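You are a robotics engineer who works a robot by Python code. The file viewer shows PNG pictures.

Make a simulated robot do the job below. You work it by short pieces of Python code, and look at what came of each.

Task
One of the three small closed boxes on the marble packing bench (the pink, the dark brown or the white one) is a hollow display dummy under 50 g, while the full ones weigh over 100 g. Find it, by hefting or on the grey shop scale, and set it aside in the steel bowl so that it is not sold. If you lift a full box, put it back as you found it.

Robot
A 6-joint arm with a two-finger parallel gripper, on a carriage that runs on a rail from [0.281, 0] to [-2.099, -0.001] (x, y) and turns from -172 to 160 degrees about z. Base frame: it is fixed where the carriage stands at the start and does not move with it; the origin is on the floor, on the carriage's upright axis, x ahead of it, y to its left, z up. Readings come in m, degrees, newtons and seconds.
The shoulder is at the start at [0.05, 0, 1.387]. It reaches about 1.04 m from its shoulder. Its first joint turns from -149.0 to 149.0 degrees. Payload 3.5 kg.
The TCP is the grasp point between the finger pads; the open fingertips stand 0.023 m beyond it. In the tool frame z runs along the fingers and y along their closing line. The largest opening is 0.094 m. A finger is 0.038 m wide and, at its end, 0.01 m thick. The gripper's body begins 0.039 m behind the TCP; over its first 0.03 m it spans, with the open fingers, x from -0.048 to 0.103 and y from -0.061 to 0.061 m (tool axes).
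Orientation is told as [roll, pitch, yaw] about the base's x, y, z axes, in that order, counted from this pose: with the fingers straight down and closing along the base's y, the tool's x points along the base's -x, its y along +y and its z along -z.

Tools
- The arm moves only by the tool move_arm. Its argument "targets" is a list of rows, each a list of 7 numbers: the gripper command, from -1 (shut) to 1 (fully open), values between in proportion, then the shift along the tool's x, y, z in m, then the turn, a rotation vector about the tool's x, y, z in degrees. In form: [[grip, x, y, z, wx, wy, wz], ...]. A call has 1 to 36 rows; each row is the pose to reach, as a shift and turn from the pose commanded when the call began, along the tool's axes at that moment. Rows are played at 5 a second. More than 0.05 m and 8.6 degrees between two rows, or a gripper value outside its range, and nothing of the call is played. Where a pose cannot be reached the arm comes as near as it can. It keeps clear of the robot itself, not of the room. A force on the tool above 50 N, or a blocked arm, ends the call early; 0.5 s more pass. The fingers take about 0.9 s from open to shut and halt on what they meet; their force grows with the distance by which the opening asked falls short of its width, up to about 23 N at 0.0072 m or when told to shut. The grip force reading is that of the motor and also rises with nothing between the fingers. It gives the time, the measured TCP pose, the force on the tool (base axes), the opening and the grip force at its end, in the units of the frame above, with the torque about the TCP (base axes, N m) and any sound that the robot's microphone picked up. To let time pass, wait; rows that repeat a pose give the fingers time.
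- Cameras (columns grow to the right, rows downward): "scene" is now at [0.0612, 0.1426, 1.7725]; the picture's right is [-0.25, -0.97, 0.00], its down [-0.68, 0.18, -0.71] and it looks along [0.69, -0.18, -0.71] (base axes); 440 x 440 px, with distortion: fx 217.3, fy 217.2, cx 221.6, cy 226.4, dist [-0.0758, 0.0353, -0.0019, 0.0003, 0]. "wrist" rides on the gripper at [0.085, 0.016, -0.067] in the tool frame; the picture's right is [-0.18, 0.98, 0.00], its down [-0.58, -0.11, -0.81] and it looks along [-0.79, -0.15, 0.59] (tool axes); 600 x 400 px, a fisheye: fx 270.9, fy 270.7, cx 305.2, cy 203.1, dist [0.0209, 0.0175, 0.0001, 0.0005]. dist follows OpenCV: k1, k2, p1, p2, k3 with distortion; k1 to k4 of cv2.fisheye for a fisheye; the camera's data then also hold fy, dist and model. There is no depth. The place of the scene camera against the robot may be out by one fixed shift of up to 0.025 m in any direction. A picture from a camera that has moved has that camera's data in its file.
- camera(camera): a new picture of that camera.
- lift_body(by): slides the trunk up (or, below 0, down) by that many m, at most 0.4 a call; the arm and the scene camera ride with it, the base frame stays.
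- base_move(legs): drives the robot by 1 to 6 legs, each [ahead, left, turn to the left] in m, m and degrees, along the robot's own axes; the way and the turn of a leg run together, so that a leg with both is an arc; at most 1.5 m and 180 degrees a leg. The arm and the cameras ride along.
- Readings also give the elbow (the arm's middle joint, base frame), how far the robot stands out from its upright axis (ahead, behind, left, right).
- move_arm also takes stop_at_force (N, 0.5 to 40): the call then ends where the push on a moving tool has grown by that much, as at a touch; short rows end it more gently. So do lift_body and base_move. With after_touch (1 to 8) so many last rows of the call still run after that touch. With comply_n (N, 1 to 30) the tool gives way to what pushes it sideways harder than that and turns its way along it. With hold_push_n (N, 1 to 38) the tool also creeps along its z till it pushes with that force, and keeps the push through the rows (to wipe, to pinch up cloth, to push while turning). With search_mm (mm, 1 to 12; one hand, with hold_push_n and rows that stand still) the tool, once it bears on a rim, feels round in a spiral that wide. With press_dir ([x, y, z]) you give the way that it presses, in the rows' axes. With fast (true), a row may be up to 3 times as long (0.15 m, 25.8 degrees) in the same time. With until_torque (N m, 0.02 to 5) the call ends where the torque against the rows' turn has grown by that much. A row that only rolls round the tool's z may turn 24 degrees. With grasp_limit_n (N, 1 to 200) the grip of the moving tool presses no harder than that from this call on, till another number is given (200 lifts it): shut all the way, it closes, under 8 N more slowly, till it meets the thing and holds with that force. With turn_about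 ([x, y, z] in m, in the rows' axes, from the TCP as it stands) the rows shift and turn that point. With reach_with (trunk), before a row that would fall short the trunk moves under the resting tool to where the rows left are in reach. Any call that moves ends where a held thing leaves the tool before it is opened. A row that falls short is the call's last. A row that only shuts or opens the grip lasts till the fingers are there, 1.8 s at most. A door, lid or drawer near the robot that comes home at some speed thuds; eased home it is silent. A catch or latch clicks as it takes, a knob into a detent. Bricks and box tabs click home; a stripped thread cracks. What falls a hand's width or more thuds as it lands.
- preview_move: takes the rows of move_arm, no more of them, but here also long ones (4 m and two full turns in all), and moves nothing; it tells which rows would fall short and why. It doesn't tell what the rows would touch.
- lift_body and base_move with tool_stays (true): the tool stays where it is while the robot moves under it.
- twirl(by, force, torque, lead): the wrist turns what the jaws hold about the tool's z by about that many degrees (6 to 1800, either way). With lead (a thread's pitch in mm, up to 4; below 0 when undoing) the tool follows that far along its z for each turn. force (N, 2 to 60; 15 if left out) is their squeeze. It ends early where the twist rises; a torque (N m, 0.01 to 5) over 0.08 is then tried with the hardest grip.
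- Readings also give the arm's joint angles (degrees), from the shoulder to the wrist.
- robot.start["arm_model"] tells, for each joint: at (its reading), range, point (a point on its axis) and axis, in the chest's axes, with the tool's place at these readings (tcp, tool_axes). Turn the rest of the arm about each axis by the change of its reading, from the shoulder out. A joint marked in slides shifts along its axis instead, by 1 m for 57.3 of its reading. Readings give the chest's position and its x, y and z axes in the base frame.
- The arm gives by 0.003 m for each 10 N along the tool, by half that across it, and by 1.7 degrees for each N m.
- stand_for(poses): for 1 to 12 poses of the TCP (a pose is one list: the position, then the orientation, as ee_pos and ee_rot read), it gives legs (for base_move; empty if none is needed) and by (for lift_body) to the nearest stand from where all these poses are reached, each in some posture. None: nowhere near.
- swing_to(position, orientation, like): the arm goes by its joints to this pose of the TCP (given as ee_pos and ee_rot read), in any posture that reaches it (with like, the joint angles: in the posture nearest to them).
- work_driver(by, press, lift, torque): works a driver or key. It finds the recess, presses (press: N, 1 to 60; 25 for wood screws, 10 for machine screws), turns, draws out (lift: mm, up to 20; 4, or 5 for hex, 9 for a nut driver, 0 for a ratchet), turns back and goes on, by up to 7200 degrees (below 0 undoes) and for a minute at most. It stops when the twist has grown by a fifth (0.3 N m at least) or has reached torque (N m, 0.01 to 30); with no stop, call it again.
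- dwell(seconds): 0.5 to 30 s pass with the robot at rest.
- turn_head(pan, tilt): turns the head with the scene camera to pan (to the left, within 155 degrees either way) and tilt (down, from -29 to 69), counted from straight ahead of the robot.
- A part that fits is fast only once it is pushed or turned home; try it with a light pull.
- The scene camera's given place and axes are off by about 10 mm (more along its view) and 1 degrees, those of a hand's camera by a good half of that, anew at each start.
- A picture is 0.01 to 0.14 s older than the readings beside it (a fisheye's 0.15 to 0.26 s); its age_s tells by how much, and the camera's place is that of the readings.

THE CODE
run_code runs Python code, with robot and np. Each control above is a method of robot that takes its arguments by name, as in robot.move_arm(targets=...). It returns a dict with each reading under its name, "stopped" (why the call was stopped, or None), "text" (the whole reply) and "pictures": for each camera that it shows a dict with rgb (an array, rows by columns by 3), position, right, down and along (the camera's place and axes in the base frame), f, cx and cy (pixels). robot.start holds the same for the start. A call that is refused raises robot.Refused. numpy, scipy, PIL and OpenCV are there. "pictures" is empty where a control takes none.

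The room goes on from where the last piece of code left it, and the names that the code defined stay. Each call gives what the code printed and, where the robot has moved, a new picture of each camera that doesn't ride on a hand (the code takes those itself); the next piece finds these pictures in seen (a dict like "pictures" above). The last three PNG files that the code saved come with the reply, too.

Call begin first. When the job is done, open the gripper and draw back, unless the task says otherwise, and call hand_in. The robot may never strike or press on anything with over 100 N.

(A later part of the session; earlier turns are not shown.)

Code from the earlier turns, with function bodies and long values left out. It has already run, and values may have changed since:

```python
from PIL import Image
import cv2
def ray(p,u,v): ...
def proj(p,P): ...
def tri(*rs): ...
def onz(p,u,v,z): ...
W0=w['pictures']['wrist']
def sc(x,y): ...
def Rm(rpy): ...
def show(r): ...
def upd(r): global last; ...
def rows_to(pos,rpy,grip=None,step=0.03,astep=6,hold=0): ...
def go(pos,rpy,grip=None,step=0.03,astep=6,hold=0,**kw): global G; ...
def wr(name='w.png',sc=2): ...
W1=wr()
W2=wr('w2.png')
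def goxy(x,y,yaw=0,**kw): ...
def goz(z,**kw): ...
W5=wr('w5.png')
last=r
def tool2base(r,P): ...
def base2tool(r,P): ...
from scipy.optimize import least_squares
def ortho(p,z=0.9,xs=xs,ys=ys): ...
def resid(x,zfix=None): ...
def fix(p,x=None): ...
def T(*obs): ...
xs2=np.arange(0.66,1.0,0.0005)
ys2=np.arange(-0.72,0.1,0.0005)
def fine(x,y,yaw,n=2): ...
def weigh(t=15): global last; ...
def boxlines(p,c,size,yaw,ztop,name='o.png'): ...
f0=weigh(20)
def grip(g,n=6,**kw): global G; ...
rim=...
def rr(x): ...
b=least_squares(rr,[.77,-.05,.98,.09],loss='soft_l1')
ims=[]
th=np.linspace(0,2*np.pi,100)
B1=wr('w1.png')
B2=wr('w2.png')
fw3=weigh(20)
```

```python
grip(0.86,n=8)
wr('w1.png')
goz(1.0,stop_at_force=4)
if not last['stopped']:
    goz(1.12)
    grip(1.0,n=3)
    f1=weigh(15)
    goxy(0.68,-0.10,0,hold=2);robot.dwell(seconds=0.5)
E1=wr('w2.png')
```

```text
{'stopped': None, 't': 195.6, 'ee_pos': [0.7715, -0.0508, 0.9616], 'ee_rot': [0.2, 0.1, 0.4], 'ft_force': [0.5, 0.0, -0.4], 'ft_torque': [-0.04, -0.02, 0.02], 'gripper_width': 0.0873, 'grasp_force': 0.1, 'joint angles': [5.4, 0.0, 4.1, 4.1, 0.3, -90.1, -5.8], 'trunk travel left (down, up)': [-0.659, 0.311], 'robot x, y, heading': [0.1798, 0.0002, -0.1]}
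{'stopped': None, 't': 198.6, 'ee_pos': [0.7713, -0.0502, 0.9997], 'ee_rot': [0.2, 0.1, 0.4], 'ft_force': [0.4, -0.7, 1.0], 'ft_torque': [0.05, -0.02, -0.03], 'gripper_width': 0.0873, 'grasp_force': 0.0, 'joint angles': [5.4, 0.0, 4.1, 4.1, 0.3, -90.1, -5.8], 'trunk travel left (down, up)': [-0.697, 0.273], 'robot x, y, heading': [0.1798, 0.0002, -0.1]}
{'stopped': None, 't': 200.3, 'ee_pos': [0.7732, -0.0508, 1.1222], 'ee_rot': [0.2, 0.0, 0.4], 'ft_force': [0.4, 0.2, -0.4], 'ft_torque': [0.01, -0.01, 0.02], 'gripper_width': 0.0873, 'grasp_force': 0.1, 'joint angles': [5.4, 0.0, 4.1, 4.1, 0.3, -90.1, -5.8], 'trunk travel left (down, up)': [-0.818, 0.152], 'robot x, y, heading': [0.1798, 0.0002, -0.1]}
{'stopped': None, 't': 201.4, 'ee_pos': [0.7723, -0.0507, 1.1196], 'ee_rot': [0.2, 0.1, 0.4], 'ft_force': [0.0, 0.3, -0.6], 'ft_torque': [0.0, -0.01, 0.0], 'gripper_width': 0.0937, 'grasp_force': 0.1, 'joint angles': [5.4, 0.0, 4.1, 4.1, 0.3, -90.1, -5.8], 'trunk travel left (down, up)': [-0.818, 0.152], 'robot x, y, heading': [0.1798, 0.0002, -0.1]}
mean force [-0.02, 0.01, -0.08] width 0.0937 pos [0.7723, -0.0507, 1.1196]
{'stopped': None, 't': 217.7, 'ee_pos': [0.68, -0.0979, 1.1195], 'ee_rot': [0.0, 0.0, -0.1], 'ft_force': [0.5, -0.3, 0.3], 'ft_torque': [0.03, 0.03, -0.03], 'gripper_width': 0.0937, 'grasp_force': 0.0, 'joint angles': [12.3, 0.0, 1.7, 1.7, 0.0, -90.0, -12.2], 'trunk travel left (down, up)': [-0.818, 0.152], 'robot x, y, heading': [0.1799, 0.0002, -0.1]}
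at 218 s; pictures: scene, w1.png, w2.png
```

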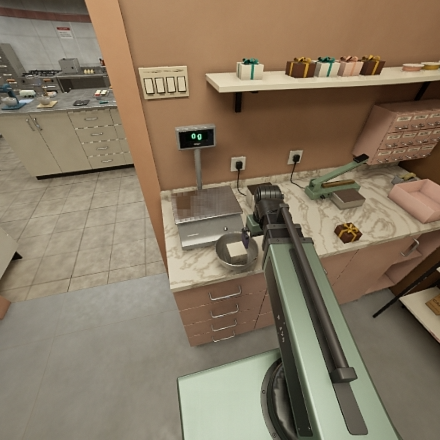

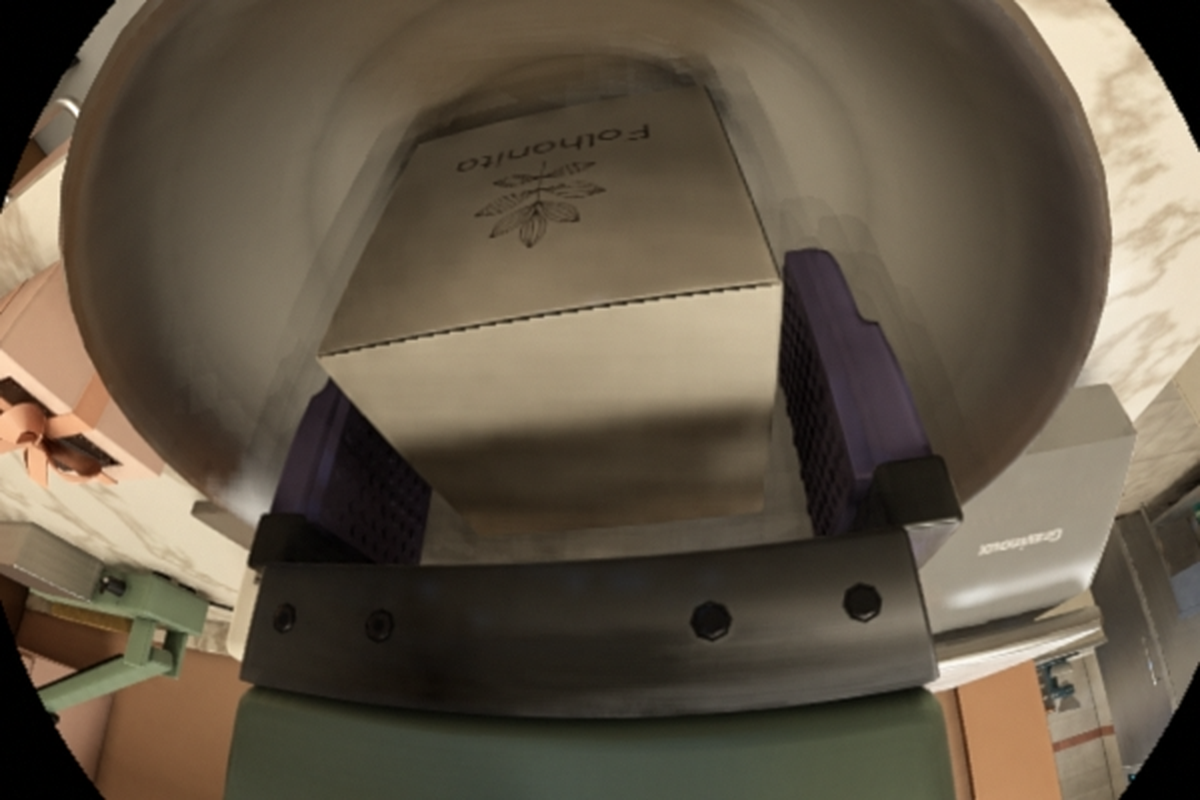

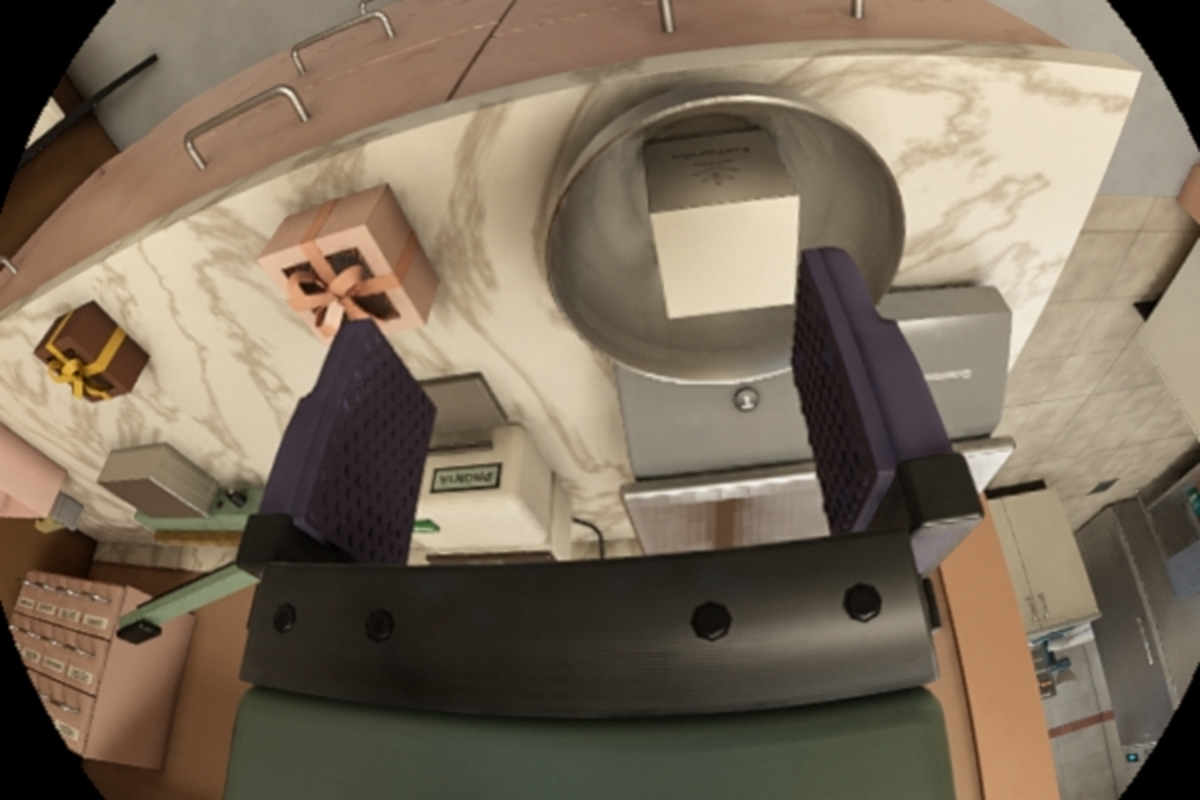

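```python
goz(1.15)
goxy(0.679,-0.291,0,hold=2);robot.dwell(seconds=2)
E2=wr('w1.png')
Image.fromarray(np.vstack([ortho(fix(W5),0.945,xs2,ys2)[0][::-1,::-1],ortho(fix(E2),0.945,xs2,ys2)[0][::-1,::-1]])).save('o.png')
goz(1.216)
goxy(0.62,0.25,0,hold=2)
```

```text
{'stopped': None, 't': 219.1, 'ee_pos': [0.679, -0.099, 1.152], 'ee_rot': [0.0, 0.0, -0.1], 'ft_force': [-0.4, 0.3, -0.3], 'ft_torque': [0.0, 0.0, 0.01], 'gripper_width': 0.0937, 'grasp_force': 0.0, 'joint angles': [12.3, 0.0, 1.7, 1.7, 0.0, -90.0, -12.2], 'trunk travel left (down, up)': [-0.848, 0.122], 'robot x, y, heading': [0.1798, 0.0002, -0.1]}
{'stopped': None, 't': 221.1, 'ee_pos': [0.6782, -0.2899, 1.1505], 'ee_rot': [0.0, 0.0, -0.1], 'ft_force': [-0.8, 0.1, 1.1], 'ft_torque': [-0.01, 0.02, 0.01], 'gripper_width': 0.0937, 'grasp_force': 0.1, 'joint angles': [32.8, 0.0, 3.8, 3.8, 0.0, -90.0, -32.7], 'trunk travel left (down, up)': [-0.848, 0.122], 'robot x, y, heading': [0.1798, 0.0001, -0.1]}
{'stopped': None, 't': 224.4, 'ee_pos': [0.6792, -0.2902, 1.217], 'ee_rot': [0.0, 0.0, -0.1], 'ft_force': [-0.4, 0.8, 0.0], 'ft_torque': [-0.01, 0.02, 0.0], 'gripper_width': 0.0937, 'grasp_force': 0.0, 'joint angles': [32.8, 0.0, 3.8, 3.8, 0.0, -90.0, -32.7], 'trunk travel left (down, up)': [-0.914, 0.056], 'robot x, y, heading': [0.1798, 0.0002, -0.1]}
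{'stopped': None, 't': 228.9, 'ee_pos': [0.6189, 0.2516, 1.2172], 'ee_rot': [0.1, -0.1, 0.3], 'ft_force': [0.6, 0.0, 0.1], 'ft_torque': [0.03, 0.01, -0.02], 'gripper_width': 0.0937, 'grasp_force': 0.1, 'joint angles': [-33.0, 0.0, 1.8, 1.8, 0.0, -89.8, 32.7], 'trunk travel left (down, up)': [-0.914, 0.056], 'robot x, y, heading': [0.1798, 0.0002, -0.1]}
at 229 s; pictures: scene, w1.png, o.png
```

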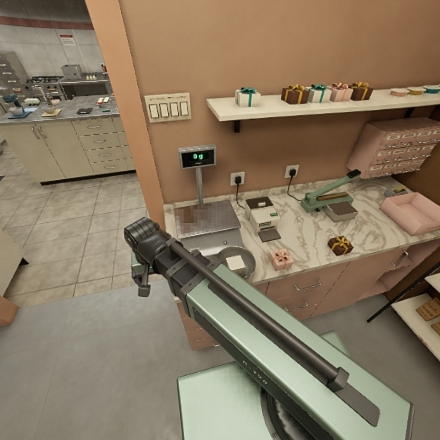

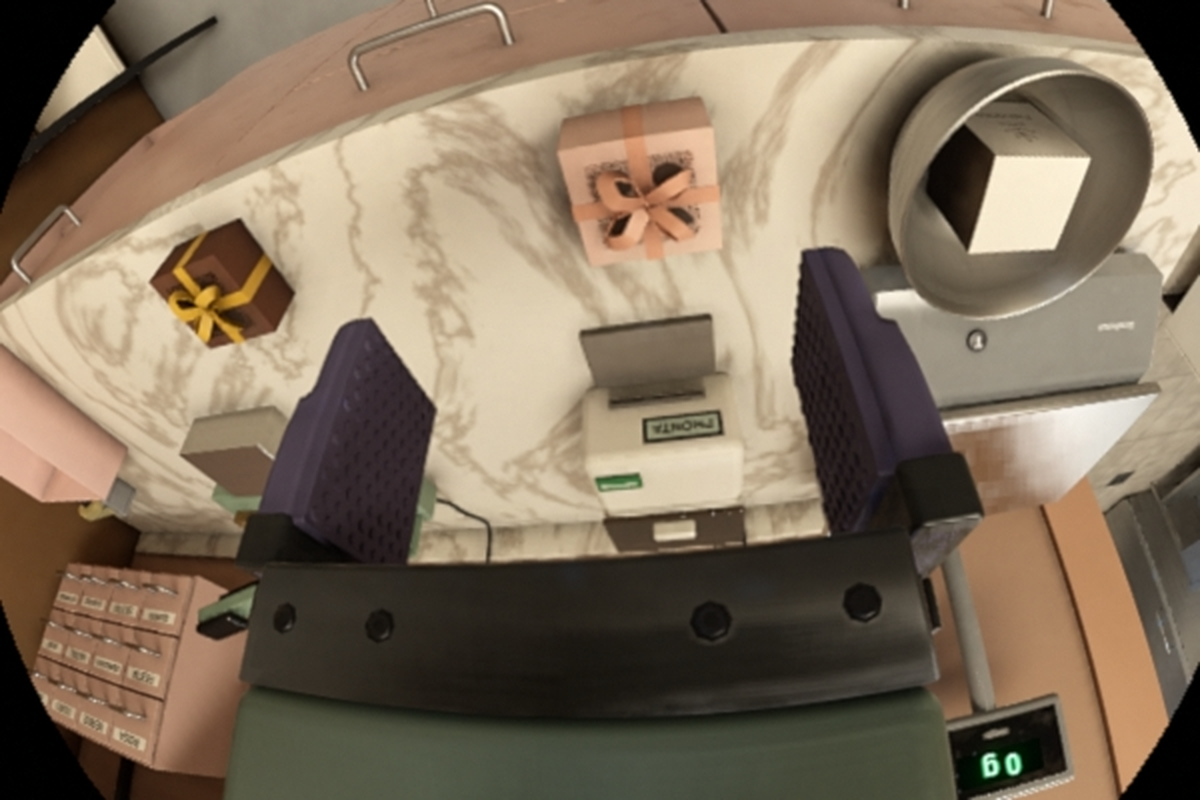

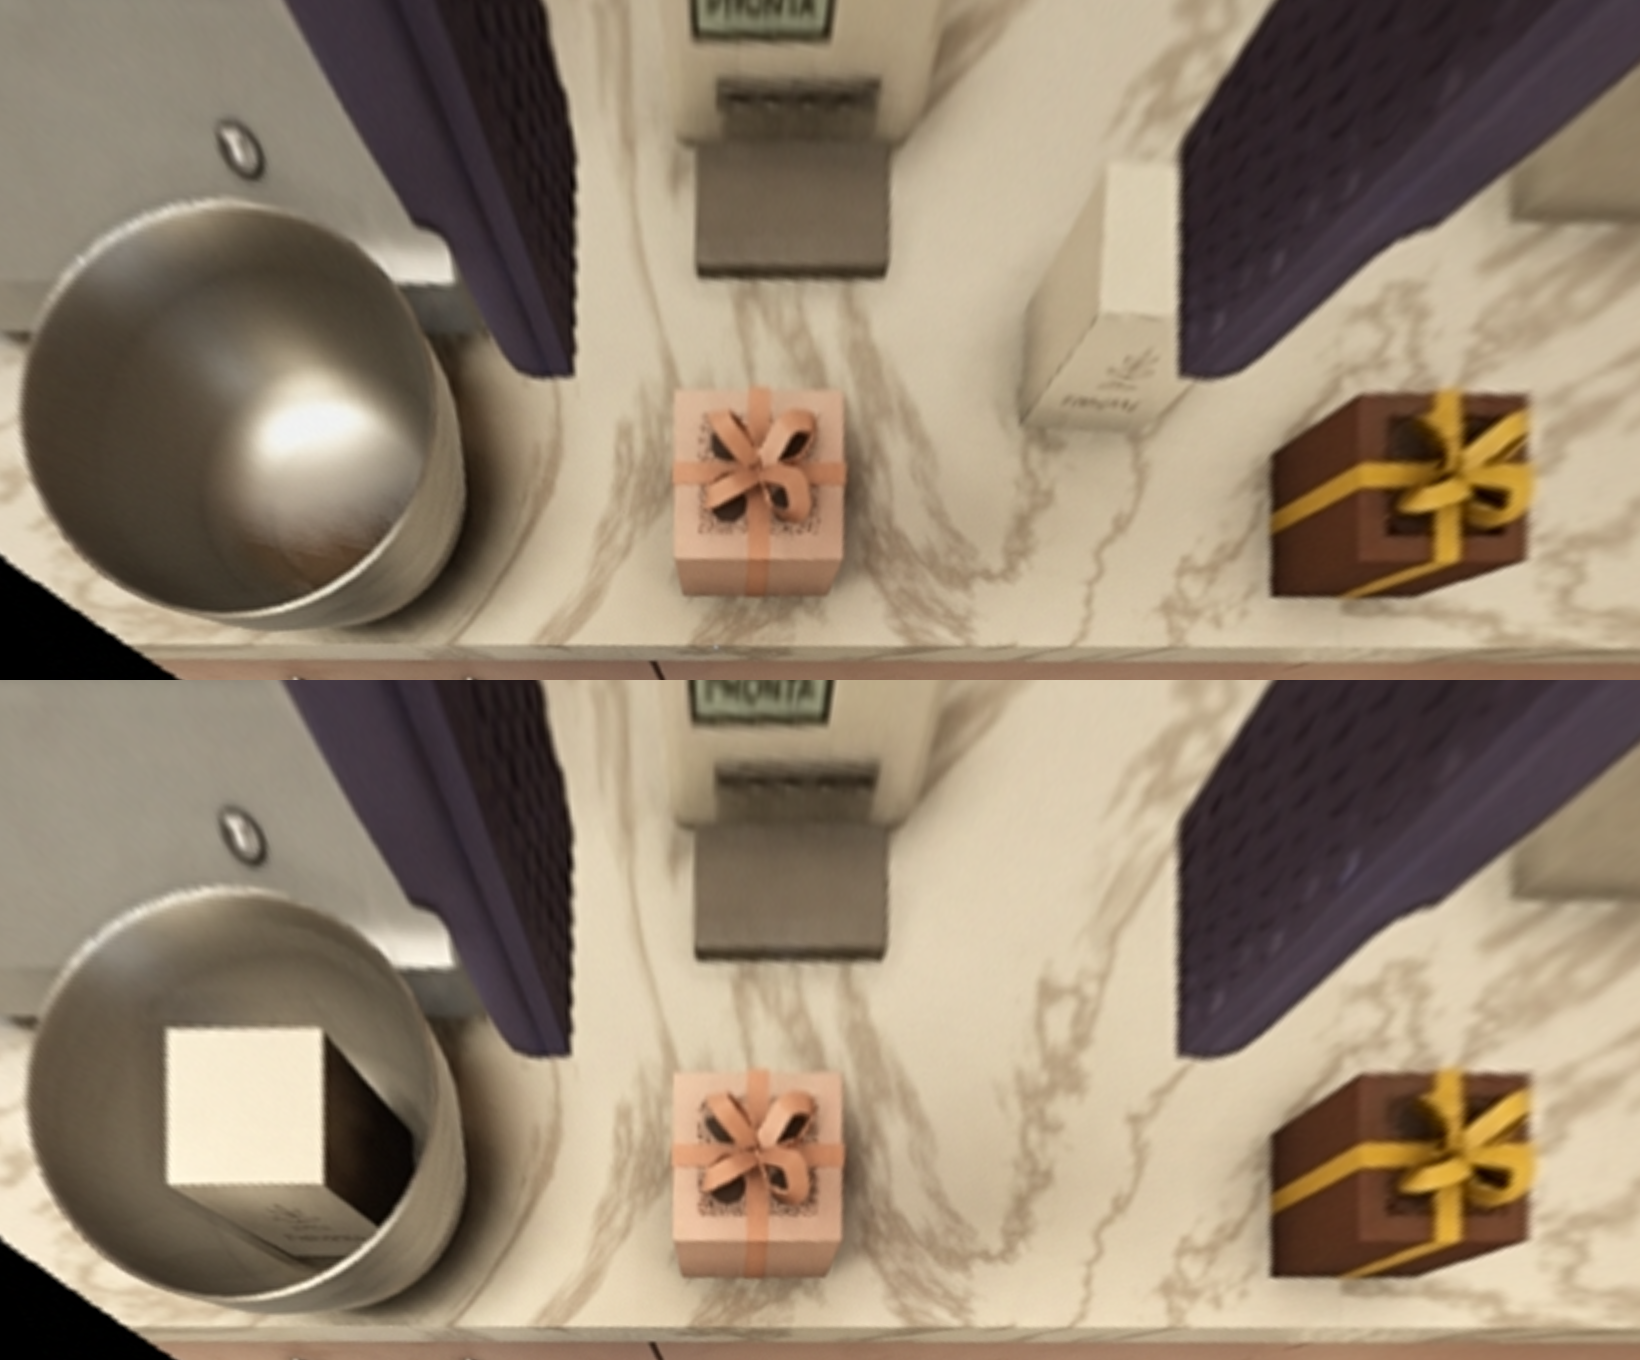

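Request:
hand_in()

```text
Handed in.
```

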